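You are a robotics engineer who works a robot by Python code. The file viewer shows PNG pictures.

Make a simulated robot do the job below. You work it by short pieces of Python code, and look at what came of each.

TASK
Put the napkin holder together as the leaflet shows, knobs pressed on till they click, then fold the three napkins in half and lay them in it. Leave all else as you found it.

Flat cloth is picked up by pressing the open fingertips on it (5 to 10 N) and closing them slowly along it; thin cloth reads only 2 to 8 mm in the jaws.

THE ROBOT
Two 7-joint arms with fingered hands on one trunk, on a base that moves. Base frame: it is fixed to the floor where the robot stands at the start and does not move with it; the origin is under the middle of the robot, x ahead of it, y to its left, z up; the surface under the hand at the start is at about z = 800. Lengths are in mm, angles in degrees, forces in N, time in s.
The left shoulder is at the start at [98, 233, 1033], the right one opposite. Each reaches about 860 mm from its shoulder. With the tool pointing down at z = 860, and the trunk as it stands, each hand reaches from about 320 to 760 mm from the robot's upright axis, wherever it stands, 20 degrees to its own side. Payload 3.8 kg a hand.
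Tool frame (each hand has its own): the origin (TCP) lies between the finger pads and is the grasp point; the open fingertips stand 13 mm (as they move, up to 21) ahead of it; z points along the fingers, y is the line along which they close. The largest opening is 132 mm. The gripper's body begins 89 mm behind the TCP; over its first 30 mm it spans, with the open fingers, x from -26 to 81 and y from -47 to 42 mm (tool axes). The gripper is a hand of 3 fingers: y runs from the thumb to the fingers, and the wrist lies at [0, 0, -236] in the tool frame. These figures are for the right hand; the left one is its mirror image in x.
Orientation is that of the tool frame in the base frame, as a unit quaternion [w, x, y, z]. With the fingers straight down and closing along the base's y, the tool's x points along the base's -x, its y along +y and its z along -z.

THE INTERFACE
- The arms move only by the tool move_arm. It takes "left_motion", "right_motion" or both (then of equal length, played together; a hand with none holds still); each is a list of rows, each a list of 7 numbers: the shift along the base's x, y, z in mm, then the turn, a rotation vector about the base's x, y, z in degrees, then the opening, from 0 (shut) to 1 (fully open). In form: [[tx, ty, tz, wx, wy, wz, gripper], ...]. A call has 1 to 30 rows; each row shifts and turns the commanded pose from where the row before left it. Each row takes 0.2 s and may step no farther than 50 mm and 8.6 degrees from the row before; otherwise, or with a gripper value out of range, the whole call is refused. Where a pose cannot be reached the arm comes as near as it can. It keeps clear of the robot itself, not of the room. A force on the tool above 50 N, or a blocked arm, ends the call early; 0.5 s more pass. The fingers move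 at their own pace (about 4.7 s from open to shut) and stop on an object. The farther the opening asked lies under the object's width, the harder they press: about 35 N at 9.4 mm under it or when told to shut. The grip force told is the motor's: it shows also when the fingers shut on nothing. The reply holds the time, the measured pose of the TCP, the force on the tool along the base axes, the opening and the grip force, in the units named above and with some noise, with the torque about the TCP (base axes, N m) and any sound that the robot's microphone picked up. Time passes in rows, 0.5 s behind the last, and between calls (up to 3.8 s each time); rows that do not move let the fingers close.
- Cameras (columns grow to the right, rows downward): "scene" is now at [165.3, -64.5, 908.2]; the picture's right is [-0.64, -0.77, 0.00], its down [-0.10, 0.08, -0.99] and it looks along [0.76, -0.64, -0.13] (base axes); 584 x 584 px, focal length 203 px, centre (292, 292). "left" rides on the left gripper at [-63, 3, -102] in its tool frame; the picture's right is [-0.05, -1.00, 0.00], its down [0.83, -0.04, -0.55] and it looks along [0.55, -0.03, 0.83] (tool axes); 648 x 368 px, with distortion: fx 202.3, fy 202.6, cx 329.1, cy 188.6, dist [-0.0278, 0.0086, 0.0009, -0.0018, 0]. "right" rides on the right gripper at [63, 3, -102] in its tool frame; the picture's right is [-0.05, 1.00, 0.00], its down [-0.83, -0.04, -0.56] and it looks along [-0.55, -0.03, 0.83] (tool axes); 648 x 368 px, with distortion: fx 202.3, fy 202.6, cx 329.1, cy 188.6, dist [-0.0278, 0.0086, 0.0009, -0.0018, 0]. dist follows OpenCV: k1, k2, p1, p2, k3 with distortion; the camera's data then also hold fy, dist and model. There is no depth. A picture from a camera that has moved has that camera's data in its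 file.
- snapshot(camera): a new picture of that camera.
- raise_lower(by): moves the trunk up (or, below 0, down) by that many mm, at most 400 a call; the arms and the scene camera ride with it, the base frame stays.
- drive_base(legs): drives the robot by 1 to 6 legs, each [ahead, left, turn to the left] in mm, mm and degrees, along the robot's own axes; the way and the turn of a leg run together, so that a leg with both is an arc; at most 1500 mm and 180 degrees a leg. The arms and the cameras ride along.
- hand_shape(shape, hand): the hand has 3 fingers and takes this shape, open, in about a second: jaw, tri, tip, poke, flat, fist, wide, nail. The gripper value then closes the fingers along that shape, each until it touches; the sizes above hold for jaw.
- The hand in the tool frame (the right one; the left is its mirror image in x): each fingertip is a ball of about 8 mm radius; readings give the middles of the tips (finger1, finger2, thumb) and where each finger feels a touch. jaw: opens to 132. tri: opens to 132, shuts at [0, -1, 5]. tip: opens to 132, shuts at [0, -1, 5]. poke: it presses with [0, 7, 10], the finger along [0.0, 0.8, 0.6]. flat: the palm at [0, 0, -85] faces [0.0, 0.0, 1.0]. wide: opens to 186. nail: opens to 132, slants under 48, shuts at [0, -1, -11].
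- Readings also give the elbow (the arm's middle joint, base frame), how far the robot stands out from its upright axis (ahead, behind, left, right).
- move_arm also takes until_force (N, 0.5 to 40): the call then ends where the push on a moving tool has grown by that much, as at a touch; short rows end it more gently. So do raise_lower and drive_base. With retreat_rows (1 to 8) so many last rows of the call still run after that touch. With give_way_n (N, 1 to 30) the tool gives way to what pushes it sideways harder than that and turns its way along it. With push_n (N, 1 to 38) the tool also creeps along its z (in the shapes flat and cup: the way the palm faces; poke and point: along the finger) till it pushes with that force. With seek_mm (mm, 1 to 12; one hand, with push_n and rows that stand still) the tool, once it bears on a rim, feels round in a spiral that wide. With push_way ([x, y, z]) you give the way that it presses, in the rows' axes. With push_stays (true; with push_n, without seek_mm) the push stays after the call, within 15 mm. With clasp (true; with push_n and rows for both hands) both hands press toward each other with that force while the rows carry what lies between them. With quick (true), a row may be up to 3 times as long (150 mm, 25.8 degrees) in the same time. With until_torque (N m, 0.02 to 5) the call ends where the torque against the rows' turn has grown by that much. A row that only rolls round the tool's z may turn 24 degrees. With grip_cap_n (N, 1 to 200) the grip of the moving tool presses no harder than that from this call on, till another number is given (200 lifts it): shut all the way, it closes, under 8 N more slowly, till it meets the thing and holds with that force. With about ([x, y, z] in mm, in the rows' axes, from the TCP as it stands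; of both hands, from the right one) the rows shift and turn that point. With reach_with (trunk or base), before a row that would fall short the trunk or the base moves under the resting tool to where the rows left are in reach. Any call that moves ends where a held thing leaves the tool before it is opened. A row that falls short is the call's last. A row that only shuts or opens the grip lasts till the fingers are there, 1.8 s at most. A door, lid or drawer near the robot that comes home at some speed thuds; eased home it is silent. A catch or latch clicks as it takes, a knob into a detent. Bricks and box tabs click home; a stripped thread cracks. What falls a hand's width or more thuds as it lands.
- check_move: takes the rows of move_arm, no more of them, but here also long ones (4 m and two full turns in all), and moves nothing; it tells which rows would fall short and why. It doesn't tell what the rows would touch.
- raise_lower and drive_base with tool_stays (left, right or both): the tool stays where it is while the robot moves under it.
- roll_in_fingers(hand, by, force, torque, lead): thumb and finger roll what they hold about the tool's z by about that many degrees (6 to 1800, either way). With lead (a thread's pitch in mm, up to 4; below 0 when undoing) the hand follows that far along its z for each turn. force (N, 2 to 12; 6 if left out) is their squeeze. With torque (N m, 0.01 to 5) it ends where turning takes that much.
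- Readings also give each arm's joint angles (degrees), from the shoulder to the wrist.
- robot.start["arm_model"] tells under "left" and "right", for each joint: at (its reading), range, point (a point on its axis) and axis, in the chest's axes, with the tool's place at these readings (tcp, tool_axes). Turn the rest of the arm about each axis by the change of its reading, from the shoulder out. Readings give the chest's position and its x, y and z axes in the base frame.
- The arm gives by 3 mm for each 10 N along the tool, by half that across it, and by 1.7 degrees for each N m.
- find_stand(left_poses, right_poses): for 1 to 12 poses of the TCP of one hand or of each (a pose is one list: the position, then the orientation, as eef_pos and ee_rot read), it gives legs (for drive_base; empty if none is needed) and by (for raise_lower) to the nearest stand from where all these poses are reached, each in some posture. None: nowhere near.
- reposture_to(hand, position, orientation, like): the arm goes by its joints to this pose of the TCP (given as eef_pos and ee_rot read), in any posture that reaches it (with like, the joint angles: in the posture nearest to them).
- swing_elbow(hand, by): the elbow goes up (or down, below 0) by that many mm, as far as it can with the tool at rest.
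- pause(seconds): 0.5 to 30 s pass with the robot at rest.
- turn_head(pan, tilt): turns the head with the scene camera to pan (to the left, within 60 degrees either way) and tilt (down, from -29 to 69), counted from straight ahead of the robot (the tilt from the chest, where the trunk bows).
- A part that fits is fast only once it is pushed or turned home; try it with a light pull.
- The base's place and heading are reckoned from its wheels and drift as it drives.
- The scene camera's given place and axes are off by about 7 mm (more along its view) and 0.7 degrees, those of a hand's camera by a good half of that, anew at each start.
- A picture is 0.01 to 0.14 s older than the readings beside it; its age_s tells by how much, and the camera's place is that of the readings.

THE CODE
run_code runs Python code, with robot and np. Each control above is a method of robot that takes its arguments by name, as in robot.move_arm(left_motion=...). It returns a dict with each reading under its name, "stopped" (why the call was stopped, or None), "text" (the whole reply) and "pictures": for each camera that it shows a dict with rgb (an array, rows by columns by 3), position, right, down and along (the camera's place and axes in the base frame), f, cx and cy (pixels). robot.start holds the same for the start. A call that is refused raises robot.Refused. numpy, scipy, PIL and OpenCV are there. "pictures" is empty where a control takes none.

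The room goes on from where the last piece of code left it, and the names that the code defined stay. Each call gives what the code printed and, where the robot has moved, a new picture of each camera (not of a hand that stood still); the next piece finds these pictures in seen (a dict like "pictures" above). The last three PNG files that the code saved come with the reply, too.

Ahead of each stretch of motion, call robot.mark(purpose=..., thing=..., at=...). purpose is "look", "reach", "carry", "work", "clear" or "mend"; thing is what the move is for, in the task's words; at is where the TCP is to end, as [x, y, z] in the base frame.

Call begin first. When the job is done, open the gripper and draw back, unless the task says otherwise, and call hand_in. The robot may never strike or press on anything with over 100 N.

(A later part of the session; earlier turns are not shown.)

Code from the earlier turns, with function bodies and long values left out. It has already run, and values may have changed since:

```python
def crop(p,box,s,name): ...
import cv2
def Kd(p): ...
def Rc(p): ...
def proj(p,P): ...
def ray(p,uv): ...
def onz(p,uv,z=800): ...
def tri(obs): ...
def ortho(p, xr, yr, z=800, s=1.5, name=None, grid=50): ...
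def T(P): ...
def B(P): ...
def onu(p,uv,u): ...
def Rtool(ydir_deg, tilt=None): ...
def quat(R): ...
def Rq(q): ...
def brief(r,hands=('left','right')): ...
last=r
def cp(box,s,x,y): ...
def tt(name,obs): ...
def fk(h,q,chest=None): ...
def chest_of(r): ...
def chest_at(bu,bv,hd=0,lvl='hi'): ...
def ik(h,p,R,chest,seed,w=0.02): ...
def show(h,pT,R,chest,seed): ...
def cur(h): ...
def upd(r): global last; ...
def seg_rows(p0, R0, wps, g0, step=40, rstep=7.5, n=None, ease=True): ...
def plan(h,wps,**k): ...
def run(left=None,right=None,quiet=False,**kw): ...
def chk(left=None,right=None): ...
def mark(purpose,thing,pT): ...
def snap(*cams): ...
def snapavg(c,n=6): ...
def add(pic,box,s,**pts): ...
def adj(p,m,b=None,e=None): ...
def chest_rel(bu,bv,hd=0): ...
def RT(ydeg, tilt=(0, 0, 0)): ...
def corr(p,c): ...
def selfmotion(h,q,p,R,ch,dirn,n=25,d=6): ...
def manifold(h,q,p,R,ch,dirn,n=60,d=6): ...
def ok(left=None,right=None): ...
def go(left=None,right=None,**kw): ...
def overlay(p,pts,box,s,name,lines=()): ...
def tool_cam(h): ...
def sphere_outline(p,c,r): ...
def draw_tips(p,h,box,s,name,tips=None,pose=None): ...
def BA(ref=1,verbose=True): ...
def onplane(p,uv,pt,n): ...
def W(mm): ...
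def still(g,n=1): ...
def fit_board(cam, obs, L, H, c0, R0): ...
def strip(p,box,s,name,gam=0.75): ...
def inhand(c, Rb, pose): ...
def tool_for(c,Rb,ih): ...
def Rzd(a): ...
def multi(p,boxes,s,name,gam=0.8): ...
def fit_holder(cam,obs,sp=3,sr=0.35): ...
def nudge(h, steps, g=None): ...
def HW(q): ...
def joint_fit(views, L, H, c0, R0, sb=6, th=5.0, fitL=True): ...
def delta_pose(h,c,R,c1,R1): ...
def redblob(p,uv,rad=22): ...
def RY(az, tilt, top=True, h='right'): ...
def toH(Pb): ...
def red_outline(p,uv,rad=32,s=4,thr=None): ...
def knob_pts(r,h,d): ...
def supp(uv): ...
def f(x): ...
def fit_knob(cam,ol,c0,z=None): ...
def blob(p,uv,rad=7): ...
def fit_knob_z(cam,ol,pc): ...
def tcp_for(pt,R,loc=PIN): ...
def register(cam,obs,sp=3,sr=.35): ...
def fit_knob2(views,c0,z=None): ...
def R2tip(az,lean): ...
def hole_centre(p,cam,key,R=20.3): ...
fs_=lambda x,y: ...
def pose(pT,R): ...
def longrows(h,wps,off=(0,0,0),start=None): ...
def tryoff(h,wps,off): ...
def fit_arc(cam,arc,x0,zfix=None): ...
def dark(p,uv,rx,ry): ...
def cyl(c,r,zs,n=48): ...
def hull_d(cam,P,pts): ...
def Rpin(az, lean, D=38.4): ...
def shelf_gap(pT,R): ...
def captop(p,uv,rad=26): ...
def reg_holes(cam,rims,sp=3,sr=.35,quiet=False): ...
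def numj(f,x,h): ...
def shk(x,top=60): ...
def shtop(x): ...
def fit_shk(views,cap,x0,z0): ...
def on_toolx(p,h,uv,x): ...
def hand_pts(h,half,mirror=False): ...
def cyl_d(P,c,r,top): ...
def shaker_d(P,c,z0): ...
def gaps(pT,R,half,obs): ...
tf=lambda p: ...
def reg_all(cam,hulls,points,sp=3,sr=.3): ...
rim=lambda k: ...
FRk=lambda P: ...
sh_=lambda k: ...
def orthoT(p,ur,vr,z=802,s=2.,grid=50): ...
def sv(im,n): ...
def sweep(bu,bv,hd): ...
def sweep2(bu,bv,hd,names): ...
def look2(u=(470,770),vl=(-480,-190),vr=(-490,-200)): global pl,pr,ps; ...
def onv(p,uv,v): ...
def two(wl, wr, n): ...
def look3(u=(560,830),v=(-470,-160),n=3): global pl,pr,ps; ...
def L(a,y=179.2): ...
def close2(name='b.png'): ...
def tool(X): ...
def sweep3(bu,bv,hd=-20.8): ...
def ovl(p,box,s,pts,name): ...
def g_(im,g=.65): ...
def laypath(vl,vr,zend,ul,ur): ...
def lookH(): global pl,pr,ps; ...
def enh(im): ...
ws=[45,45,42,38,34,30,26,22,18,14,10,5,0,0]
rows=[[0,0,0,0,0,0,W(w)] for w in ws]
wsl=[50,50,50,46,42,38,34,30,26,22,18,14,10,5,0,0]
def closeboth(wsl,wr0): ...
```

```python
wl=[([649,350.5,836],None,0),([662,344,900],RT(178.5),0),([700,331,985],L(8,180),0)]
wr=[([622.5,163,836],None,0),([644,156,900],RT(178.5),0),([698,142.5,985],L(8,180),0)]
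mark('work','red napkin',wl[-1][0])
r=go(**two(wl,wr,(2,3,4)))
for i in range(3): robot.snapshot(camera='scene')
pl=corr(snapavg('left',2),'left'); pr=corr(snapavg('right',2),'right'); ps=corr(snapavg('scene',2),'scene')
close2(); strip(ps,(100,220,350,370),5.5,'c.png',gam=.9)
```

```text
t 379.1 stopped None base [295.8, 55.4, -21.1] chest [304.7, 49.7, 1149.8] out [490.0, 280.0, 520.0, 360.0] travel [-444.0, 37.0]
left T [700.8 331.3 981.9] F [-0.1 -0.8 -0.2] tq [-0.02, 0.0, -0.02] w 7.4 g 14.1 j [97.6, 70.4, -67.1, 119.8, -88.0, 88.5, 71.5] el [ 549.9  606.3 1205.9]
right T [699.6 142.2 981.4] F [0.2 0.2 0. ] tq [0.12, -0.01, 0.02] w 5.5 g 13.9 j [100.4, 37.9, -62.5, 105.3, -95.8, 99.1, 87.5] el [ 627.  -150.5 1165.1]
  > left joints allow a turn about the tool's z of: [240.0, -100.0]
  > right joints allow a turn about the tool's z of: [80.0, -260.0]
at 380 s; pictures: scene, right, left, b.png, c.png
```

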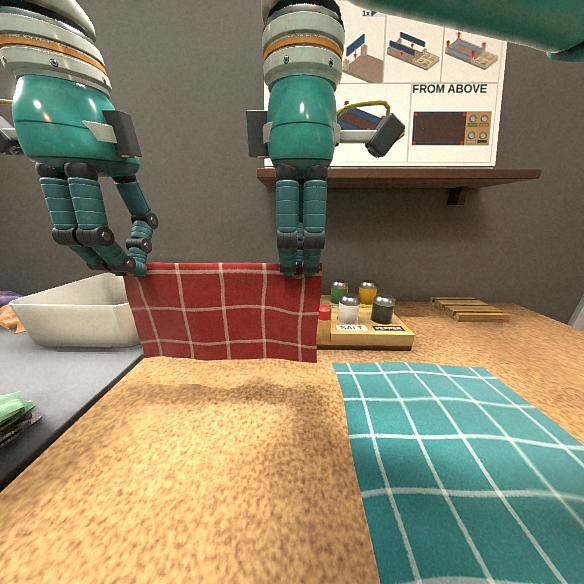

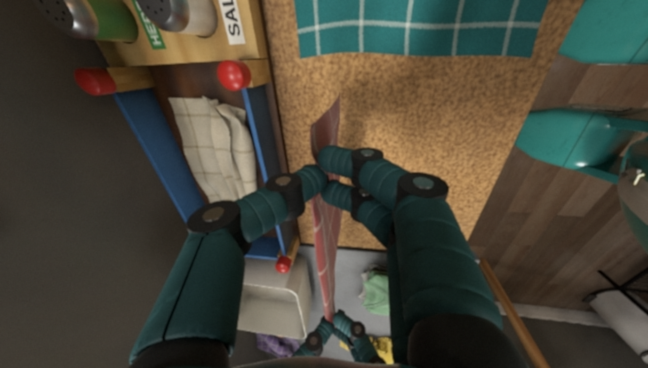

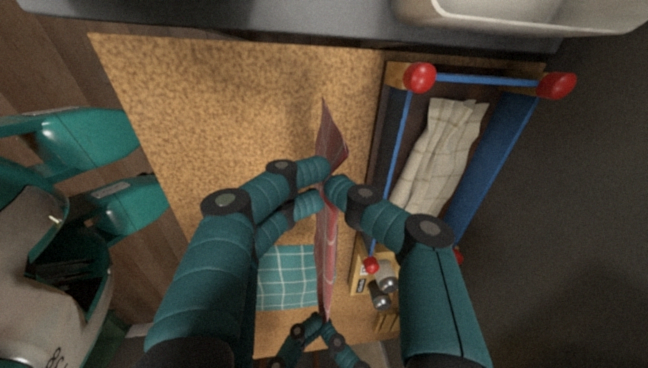

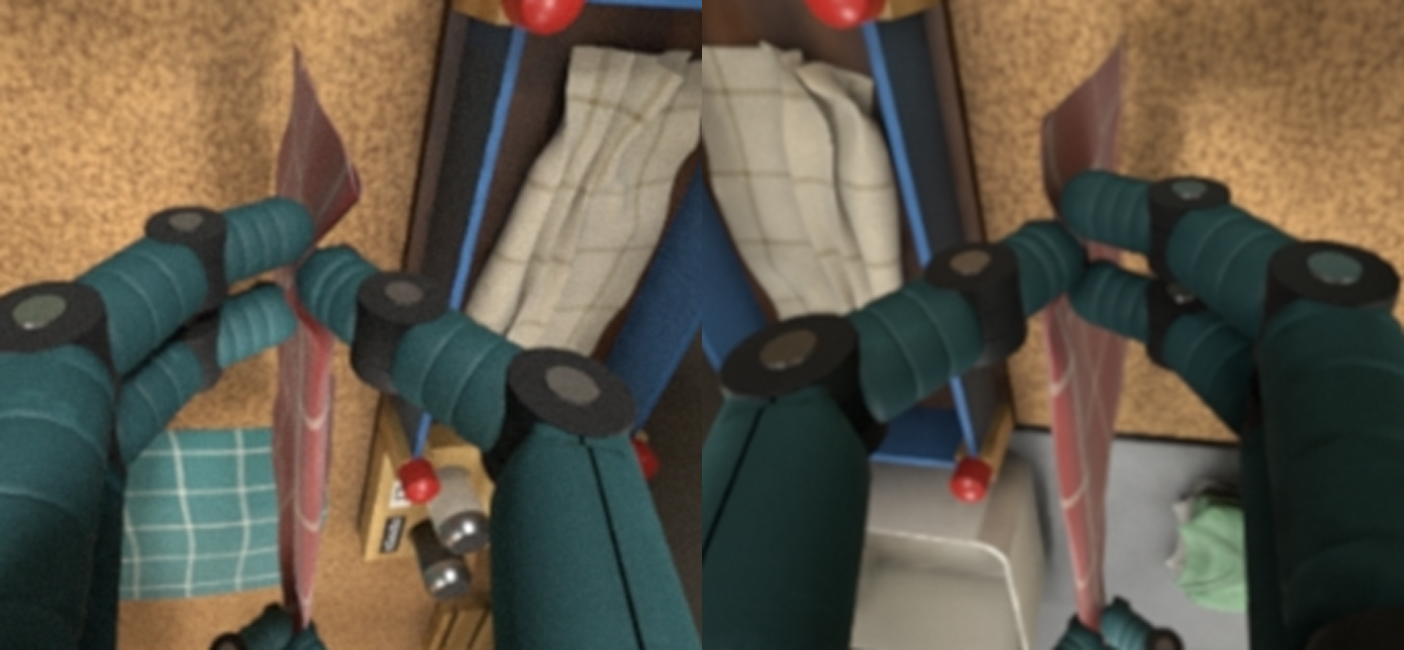

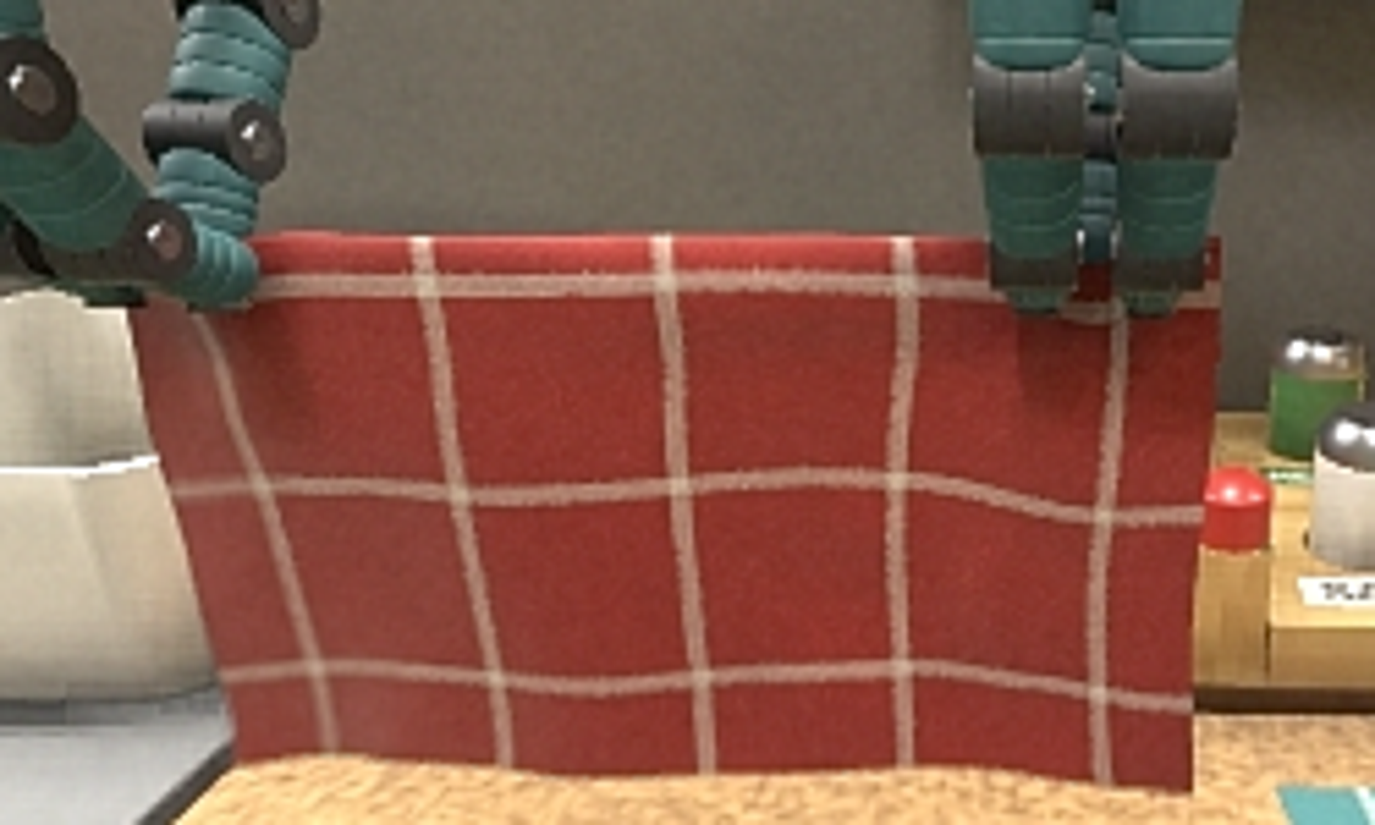

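```python
vl,vr=329.5,141
wl=[([790,vl,998],L(16,180),0),([870,vl,992],L(25,180),0),([932,vl,972],L(31,180),0),([956,vl,953],L(32,180),0)]
wr=[([788,vr,998],L(22,180),0),([868,vr,992],L(38,180),0),([929,vr,972],L(48,180),0),([952,vr,953],L(49,180),0)]
wl2=[([938,vl,943],L(28,180),0),([913,vl,919],L(23,180),0),([887,vl,889],L(17,180),0),([865,vl,862],L(11,180),0),([855.5,vl,852],L(9,180),0)]
wr2=[([935,vr,943],L(42,180),0),([910,vr,919],L(32,180),0),([884,vr,889],L(22,180),0),([862,vr,862],L(12,180),0),([853,vr,852],L(9,180),0)]
print([shelf_gap(p,R) for p,R,g in wr+wr2])
chk(**two(wl+wl2,wr+wr2,(3,3,3,3,2,2,2,2,2)))
mark('carry','red napkin',wl2[-1][0])
r=go(**two(wl,wr,(3,3,3,3)))
pl=corr(snapavg('left',3),'left'); pr=corr(snapavg('right',3),'right'); ps=corr(snapavg('scene',3),'scene')
sv(np.hstack([g_(cv2.resize(pl['rgb'][60:350,200:420],None,fx=2.8,fy=2.8,interpolation=cv2.INTER_CUBIC),.7),g_(cv2.resize(pr['rgb'][60:350,250:470],None,fx=2.8,fy=2.8,interpolation=cv2.INTER_CUBIC),.7)]),'b.png')
strip(ps,(170,230,350,340),7,'c.png',gam=.9)
```

```text
[np.float64(96.8), np.float64(45.6), np.float64(26.4), np.float64(27.6), np.float64(28.9), np.float64(36.1), np.float64(41.7), np.float64(33.9), np.float64(32.4)]
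every row is in reach
left fingertips at the last pose, as now bent (base frame): [[915.0, 24.0, 847.0], [904.0, 3.0, 847.0], [923.0, 8.0, 852.0]]
right fingertips at the last pose, as now bent (base frame): [[839.0, -175.0, 848.0], [848.0, -153.0, 848.0], [854.0, -168.0, 852.0]]
t 383.5 stopped None base [295.8, 55.4, -21.1] chest [305.1, 49.5, 1148.8] out [730.0, 280.0, 450.0, 330.0] travel [-444.0, 37.0]
left T [956.2 330.1 952.9] F [ 0.1 -1.1  0. ] tq [-0.02, 0.07, -0.03] w 3.4 g 14.1 j [95.9, 52.0, -71.6, 78.0, -113.8, 67.4, 51.3] el [ 606.2  529.  1160. ]
right T [952.4 141.  952.4] F [-0.1 -0.9  1.5] tq [0.29, 0.1, 0.3] w 5.3 g 13.9 j [98.2, 31.2, -75.2, 78.2, -141.1, 70.7, 78.0] el [ 632.3 -118.7 1131.9]
  > left joints allow a turn about the tool's z of: [230.0, -150.0]
  > right joints allow a turn about the tool's z of: [110.0, -280.0]
at 384 s; pictures: scene, right, left, b.png, c.png
```

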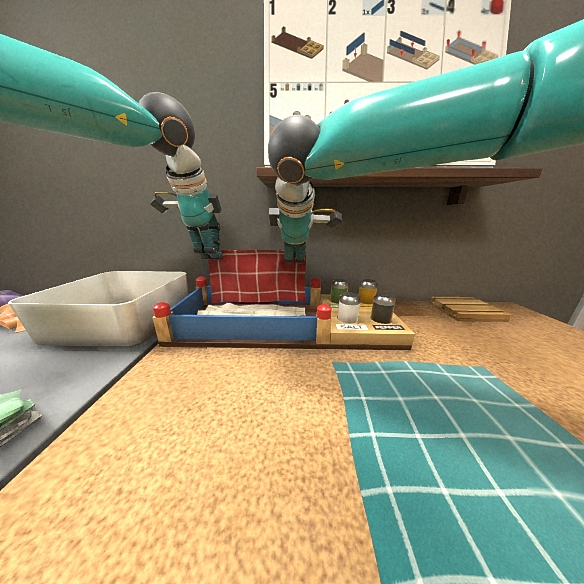

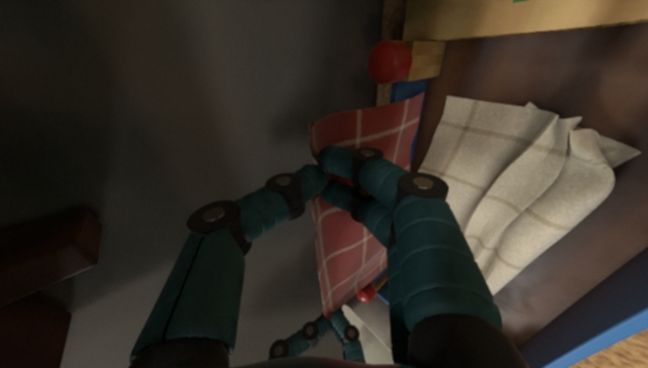

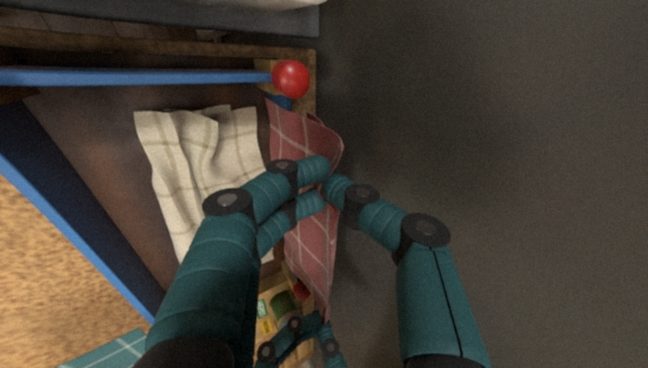

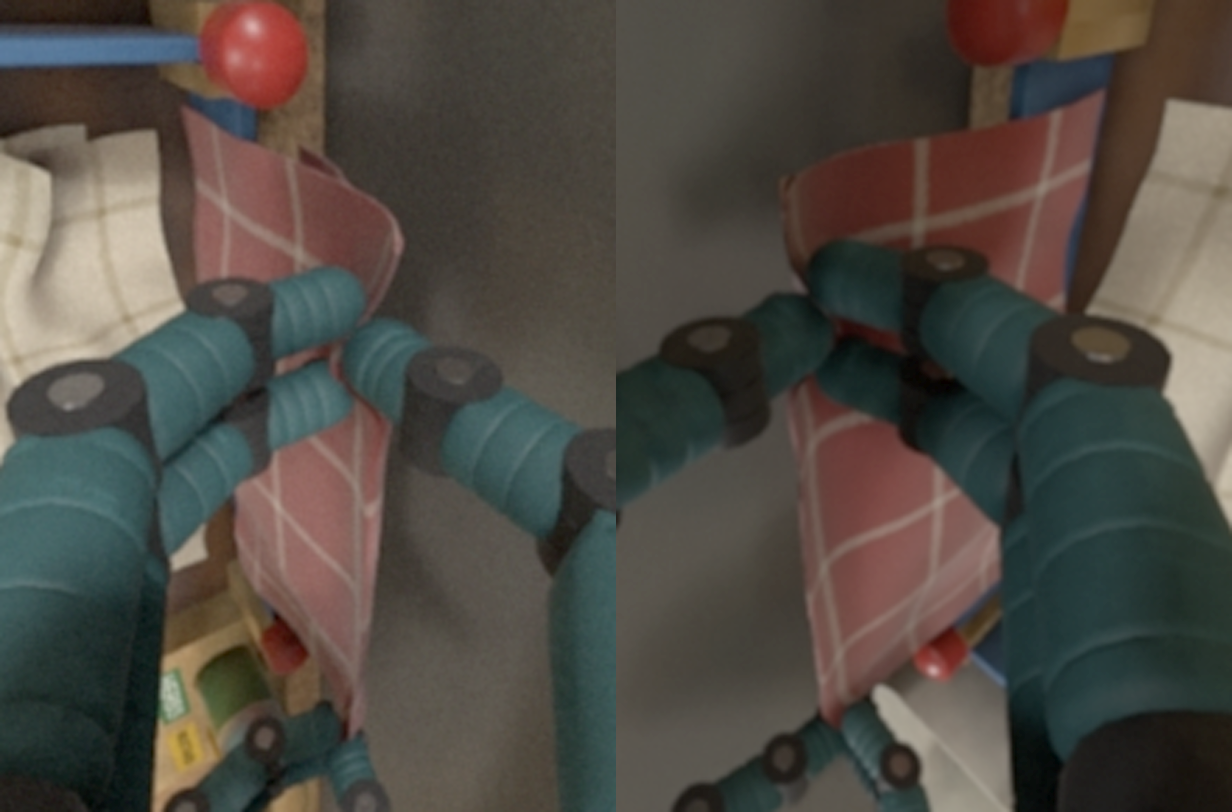

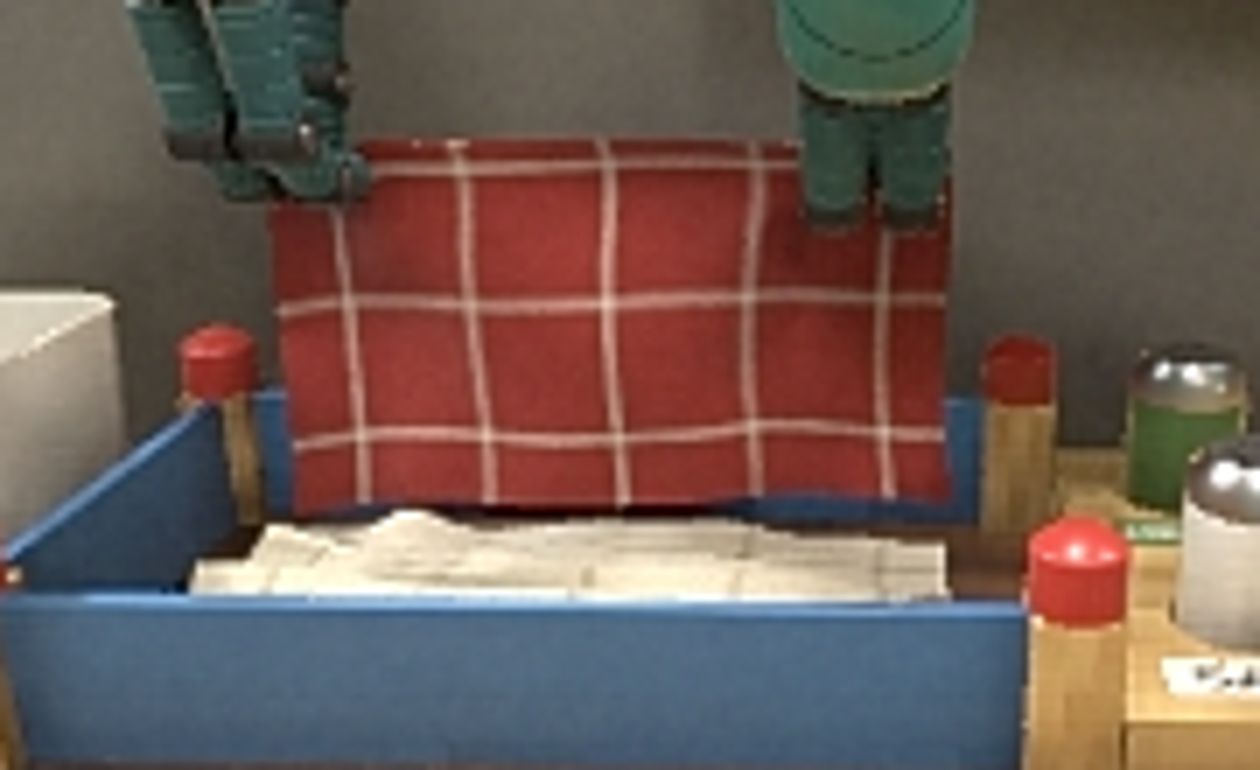

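```python
r=go(**two(wl2,wr2,(2,2,2,2,2)))
lookH()
```

```text
t 386.6 stopped None base [295.8, 55.4, -21.1] chest [304.6, 49.9, 1149.6] out [640.0, 280.0, 450.0, 320.0] travel [-444.0, 37.0]
left T [855.2 328.8 852. ] F [ 0.2 -0.9 -0.2] tq [0.0, 0.06, 0.0] w 3.4 g 13.8 j [89.0, 50.6, -72.7, 80.2, -100.7, 76.7, 49.6] el [ 602.2  534.  1125.1]
right T [852.6 141.4 852.7] F [-0.   0.6  0.4] tq [0.05, -0.01, 0.02] w 5.3 g 13.9 j [94.3, 25.4, -70.2, 64.6, -107.3, 82.1, 59.1] el [ 629.5  -94.1 1104.9]
  > left joints allow a turn about the tool's z of: [220.0, -120.0]
  > right joints allow a turn about the tool's z of: [130.0, -230.0]
at 387 s; pictures: scene, right, left, a.png, b.png
```

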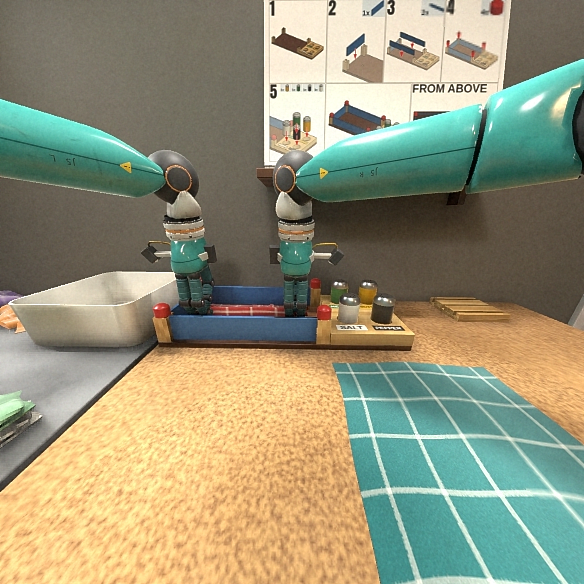

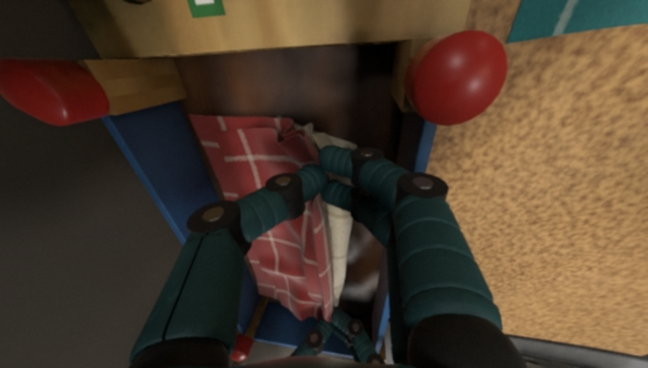

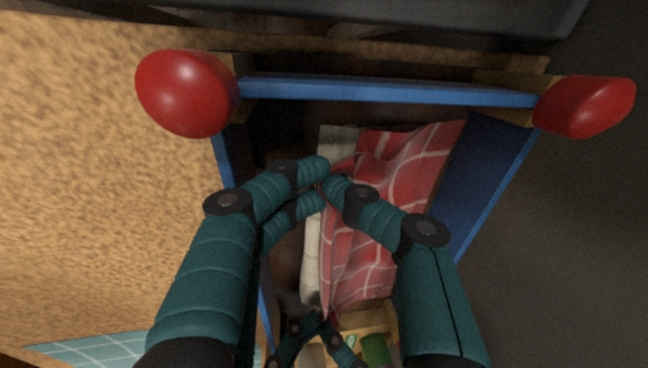

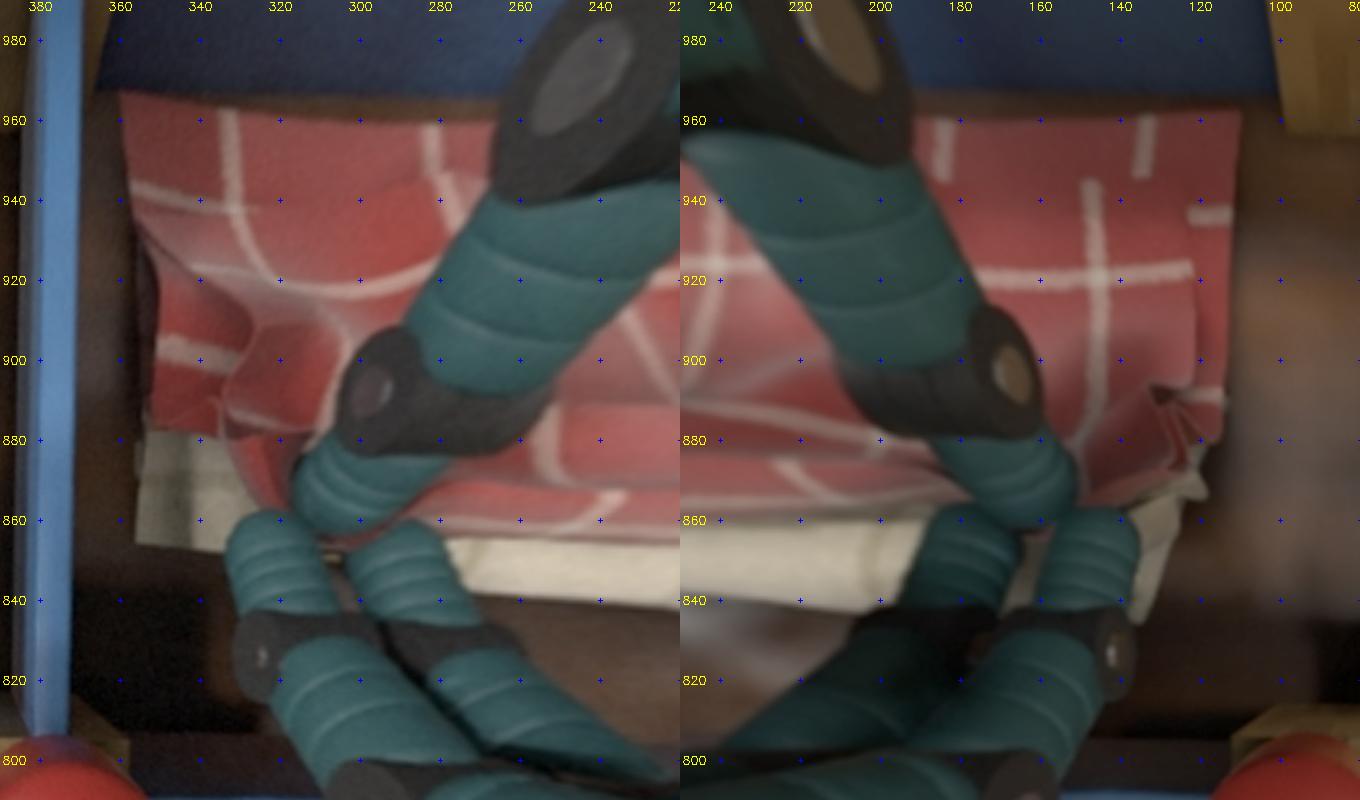

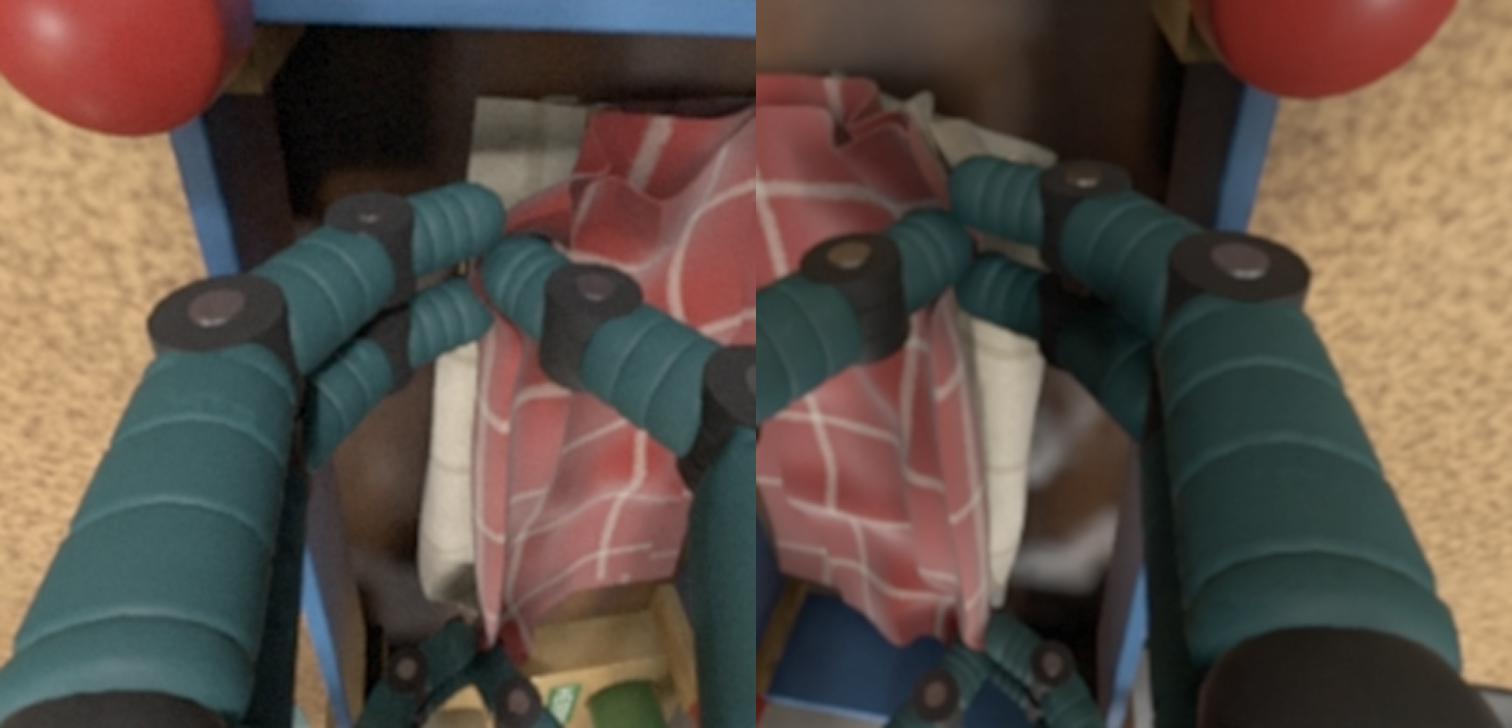

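```python
pl=corr(snapavg('left',10),'left'); pr=corr(snapavg('right',10),'right'); ps=corr(snapavg('scene',6),'scene')
sv(g_(cv2.resize(pl['rgb'][105:330,300:490],None,fx=5.5,fy=5.5,interpolation=cv2.INTER_CUBIC),.7),'a.png')
sv(g_(cv2.resize(pr['rgb'][215:335,225:355],None,fx=8,fy=8,interpolation=cv2.INTER_CUBIC),.7),'b.png')
strip(ps,(170,280,330,335),8,'c.png',gam=.9)
```

```text
at 387 s; pictures: a.png, b.png, c.png
```

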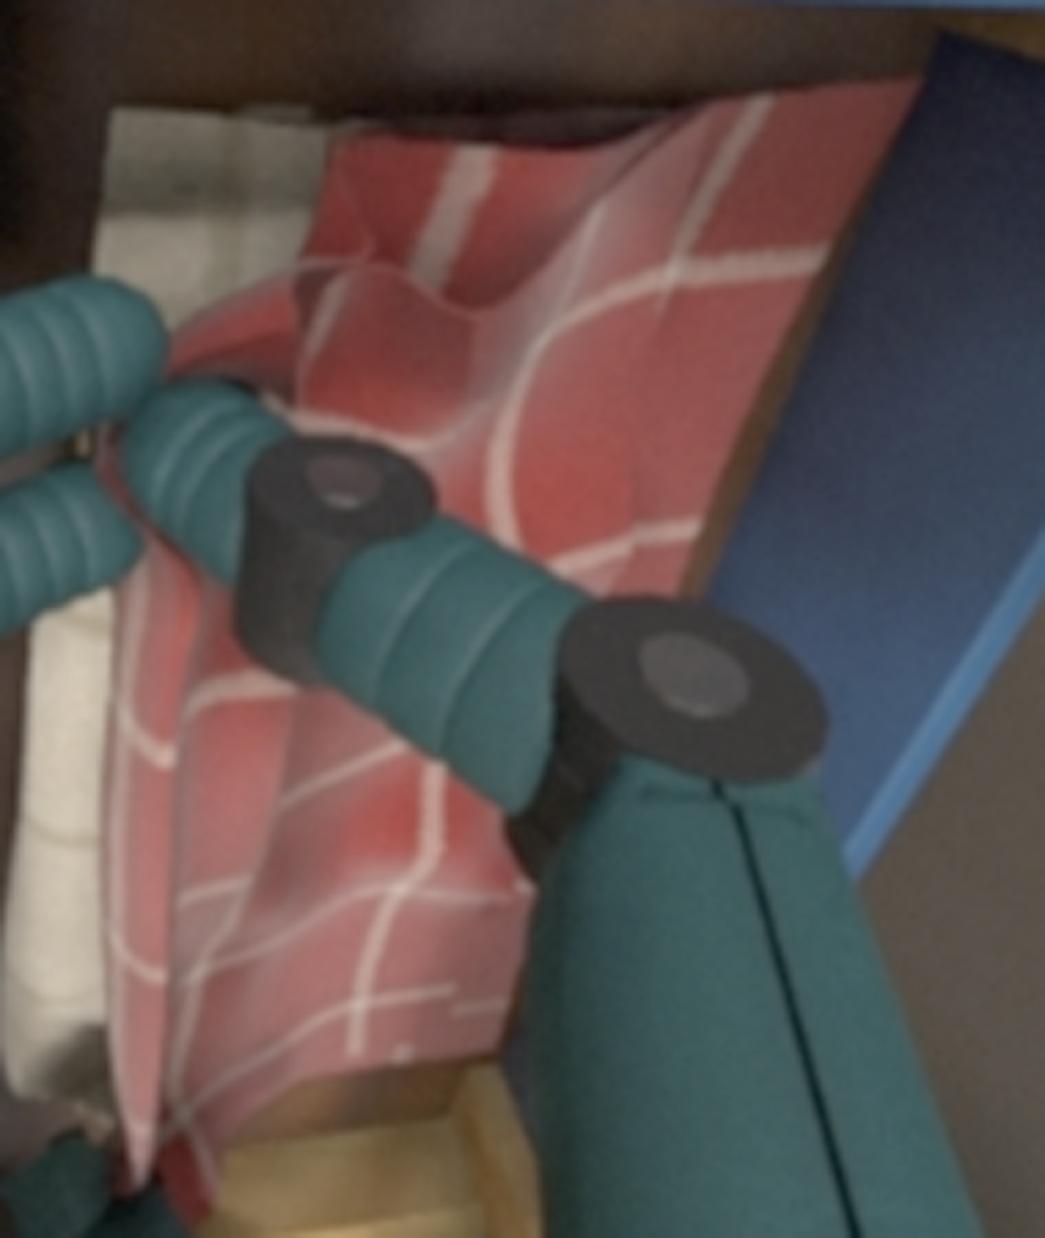

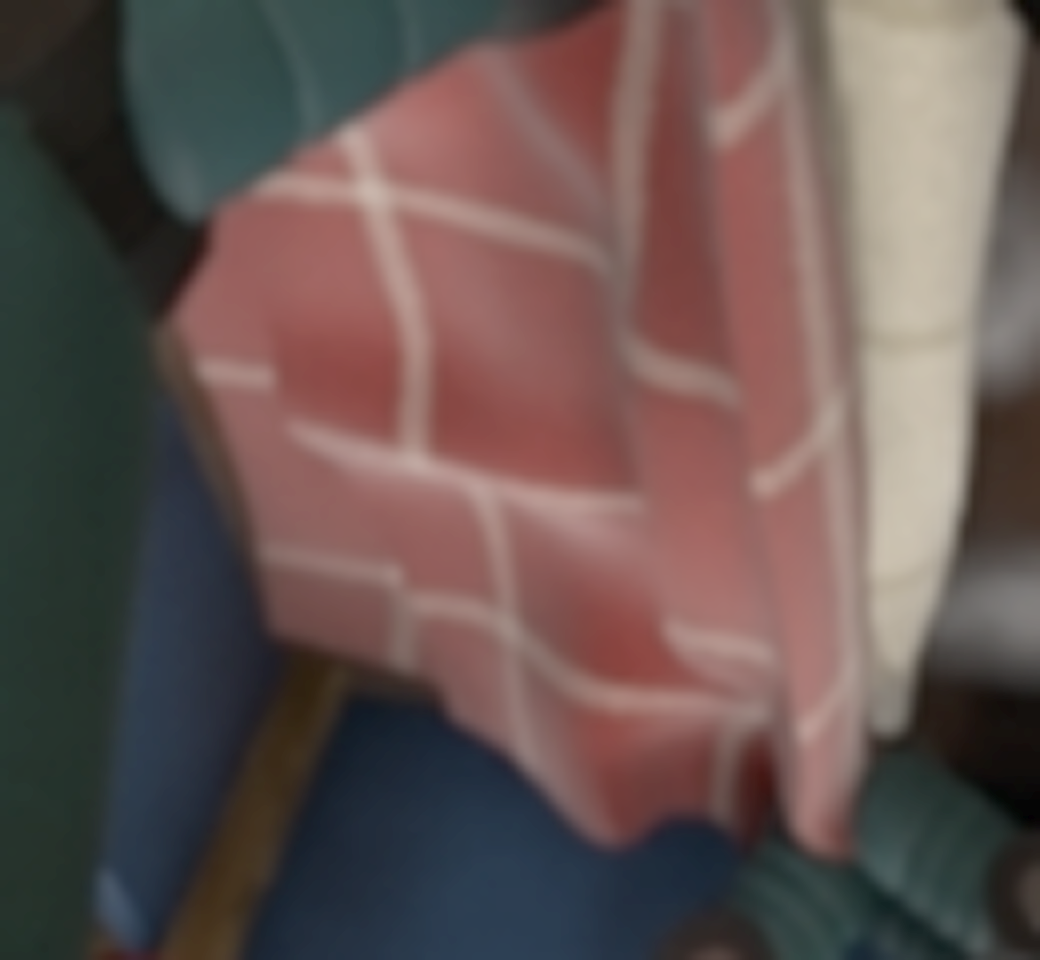

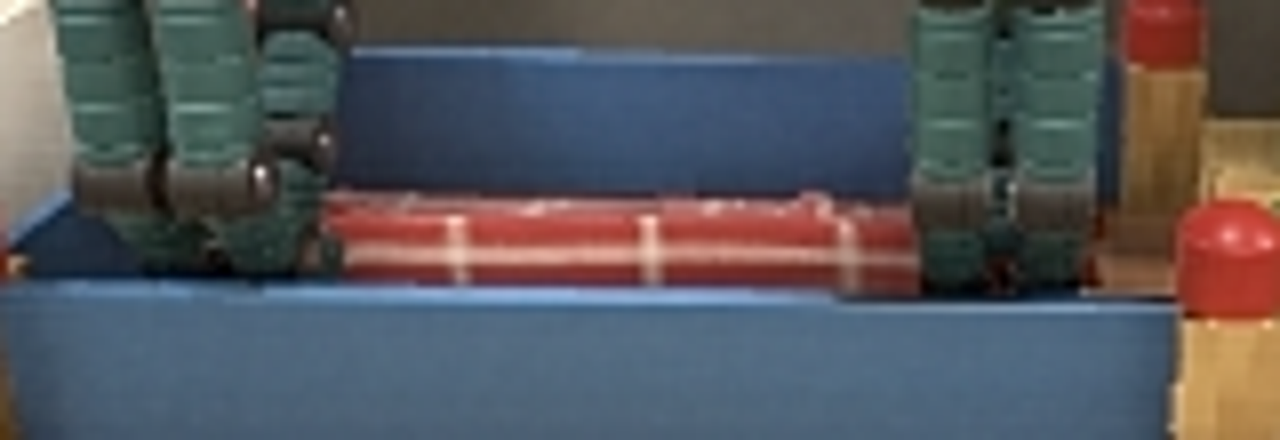

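```python
wl=[([869,vl,848],L(10,180),0)]; wr=[([865,vr,847],L(11,180),0)]
mark('work','red napkin',wl[0][0])
r=go(**two(wl,wr,(2,)))
lookH()
```

```text
t 387.4 stopped None base [295.8, 55.4, -21.1] chest [304.7, 49.9, 1149.6] out [660.0, 280.0, 440.0, 320.0] travel [-444.0, 37.0]
left T [869.  329.7 847.6] F [-0.2 -1.2 -0.1] tq [-0.05, 0.01, -0.01] w 3.4 g 14.1 j [89.2, 48.9, -73.0, 76.4, -101.5, 75.9, 47.8] el [ 605.9  524.5 1121.9]
right T [864.9 140.9 846.5] F [-0.1  0.9  0.5] tq [0.09, -0.02, 0.04] w 5.3 g 13.7 j [94.4, 24.1, -70.8, 61.4, -108.4, 80.5, 57.5] el [ 630.   -86.4 1103.2]
  > left joints allow a turn about the tool's z of: [220.0, -120.0]
  > right joints allow a turn about the tool's z of: [120.0, -230.0]
at 387 s; pictures: scene, right, left, a.png, b.png
```

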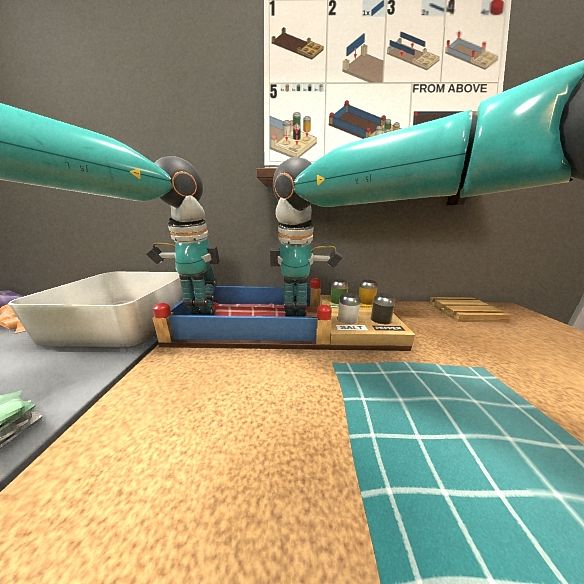

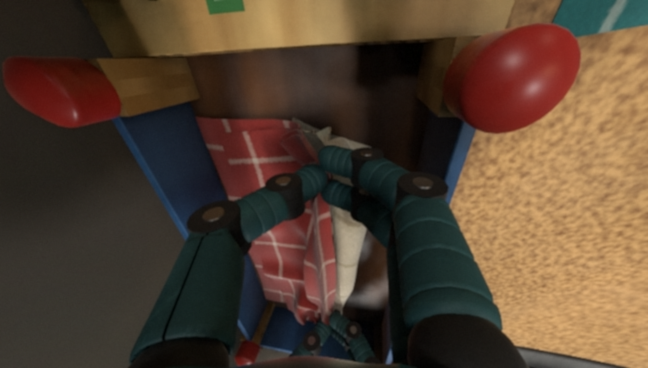

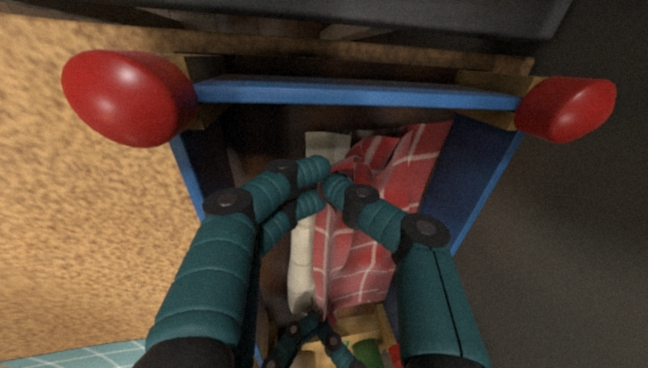

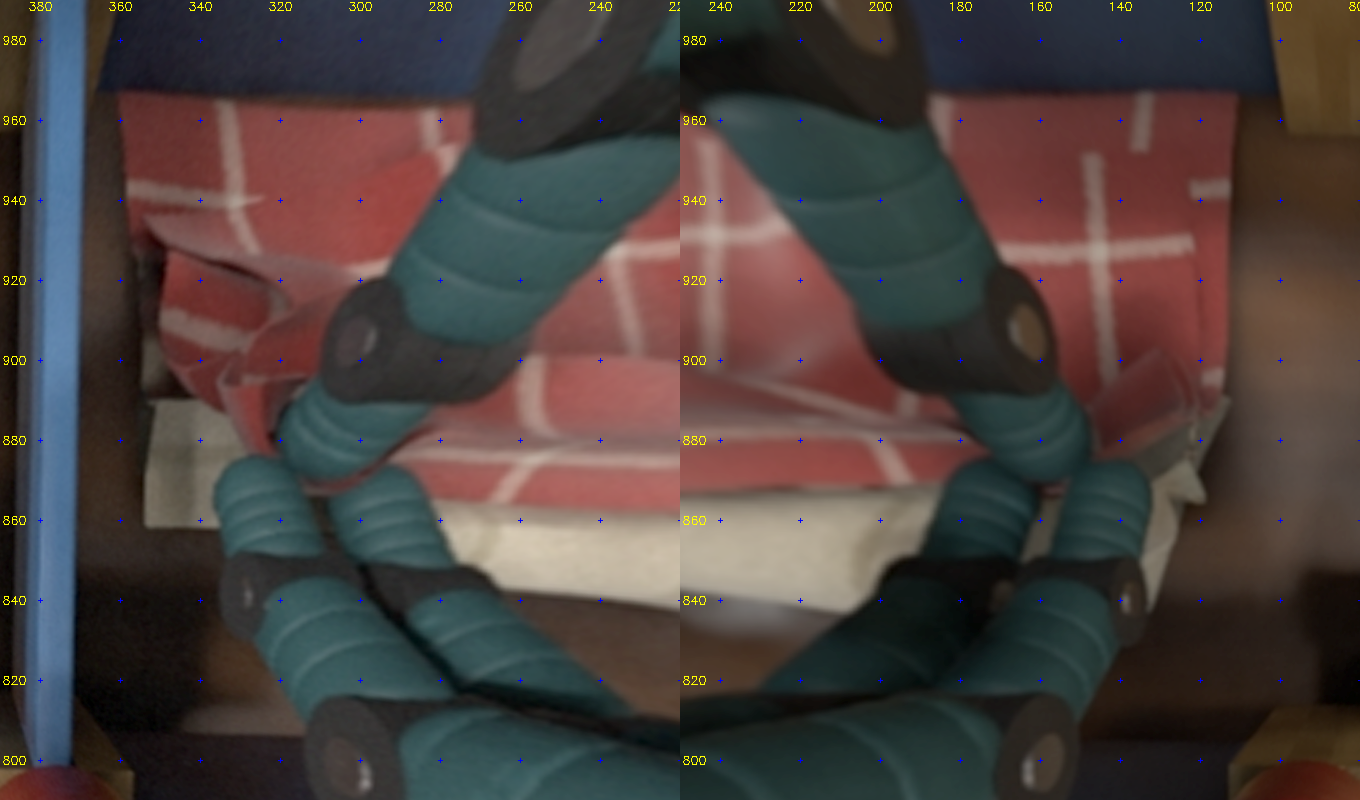

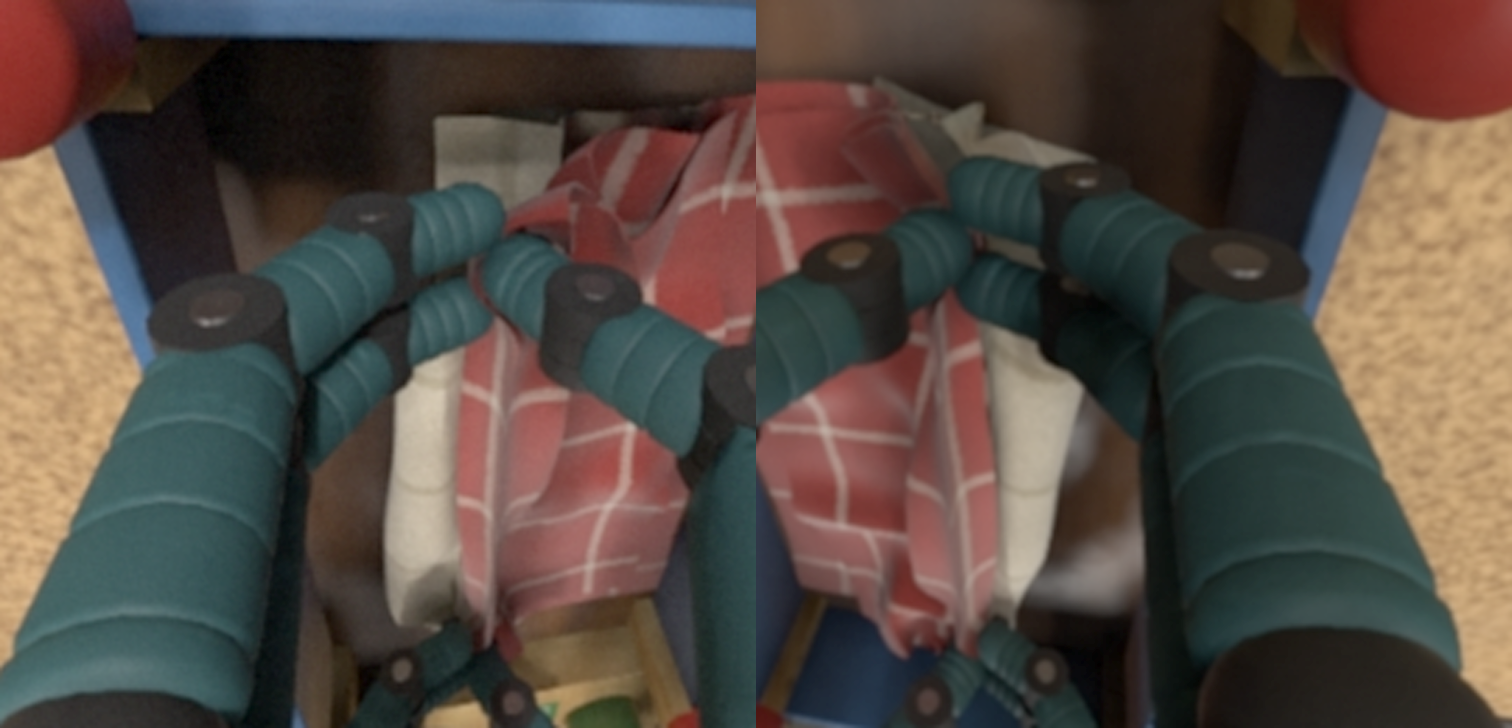

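```python
wl=[([852,vl+.5,858],L(6,180),0),([839,vl+.5,865],L(3,180),0)]; wr=[([849,vr-.5,858],L(6,180),0),([836,vr-.5,865],L(3,180),0)]
print([shelf_gap(p,R) for p,R,g in wr])
mark('work','red napkin',wl[-1][0])
r=go(**two(wl,wr,(2,2)))
lookH()
```

```text
[np.float64(23.1), np.float64(23.3)]
t 388.7 stopped None base [295.8, 55.4, -21.1] chest [305.1, 49.7, 1149.1] out [630.0, 280.0, 450.0, 320.0] travel [-444.0, 37.0]
left T [838.5 330.4 864.8] F [ 0.4 -2.  -0.6] tq [0.04, 0.07, 0.0] w 3.4 g 14.4 j [91.5, 50.8, -73.6, 78.7, -94.5, 81.4, 47.6] el [ 605.1  529.7 1134.8]
right T [836.3 140.3 865.2] F [0.3 1.5 0.3] tq [0.08, 0.03, 0.01] w 5.3 g 14.1 j [95.6, 24.9, -68.5, 62.0, -101.9, 87.3, 56.3] el [ 631.8  -88.9 1111.1]
  > left joints allow a turn about the tool's z of: [220.0, -120.0]
  > right joints allow a turn about the tool's z of: [120.0, -230.0]
at 389 s; pictures: scene, right, left, a.png, b.png
```

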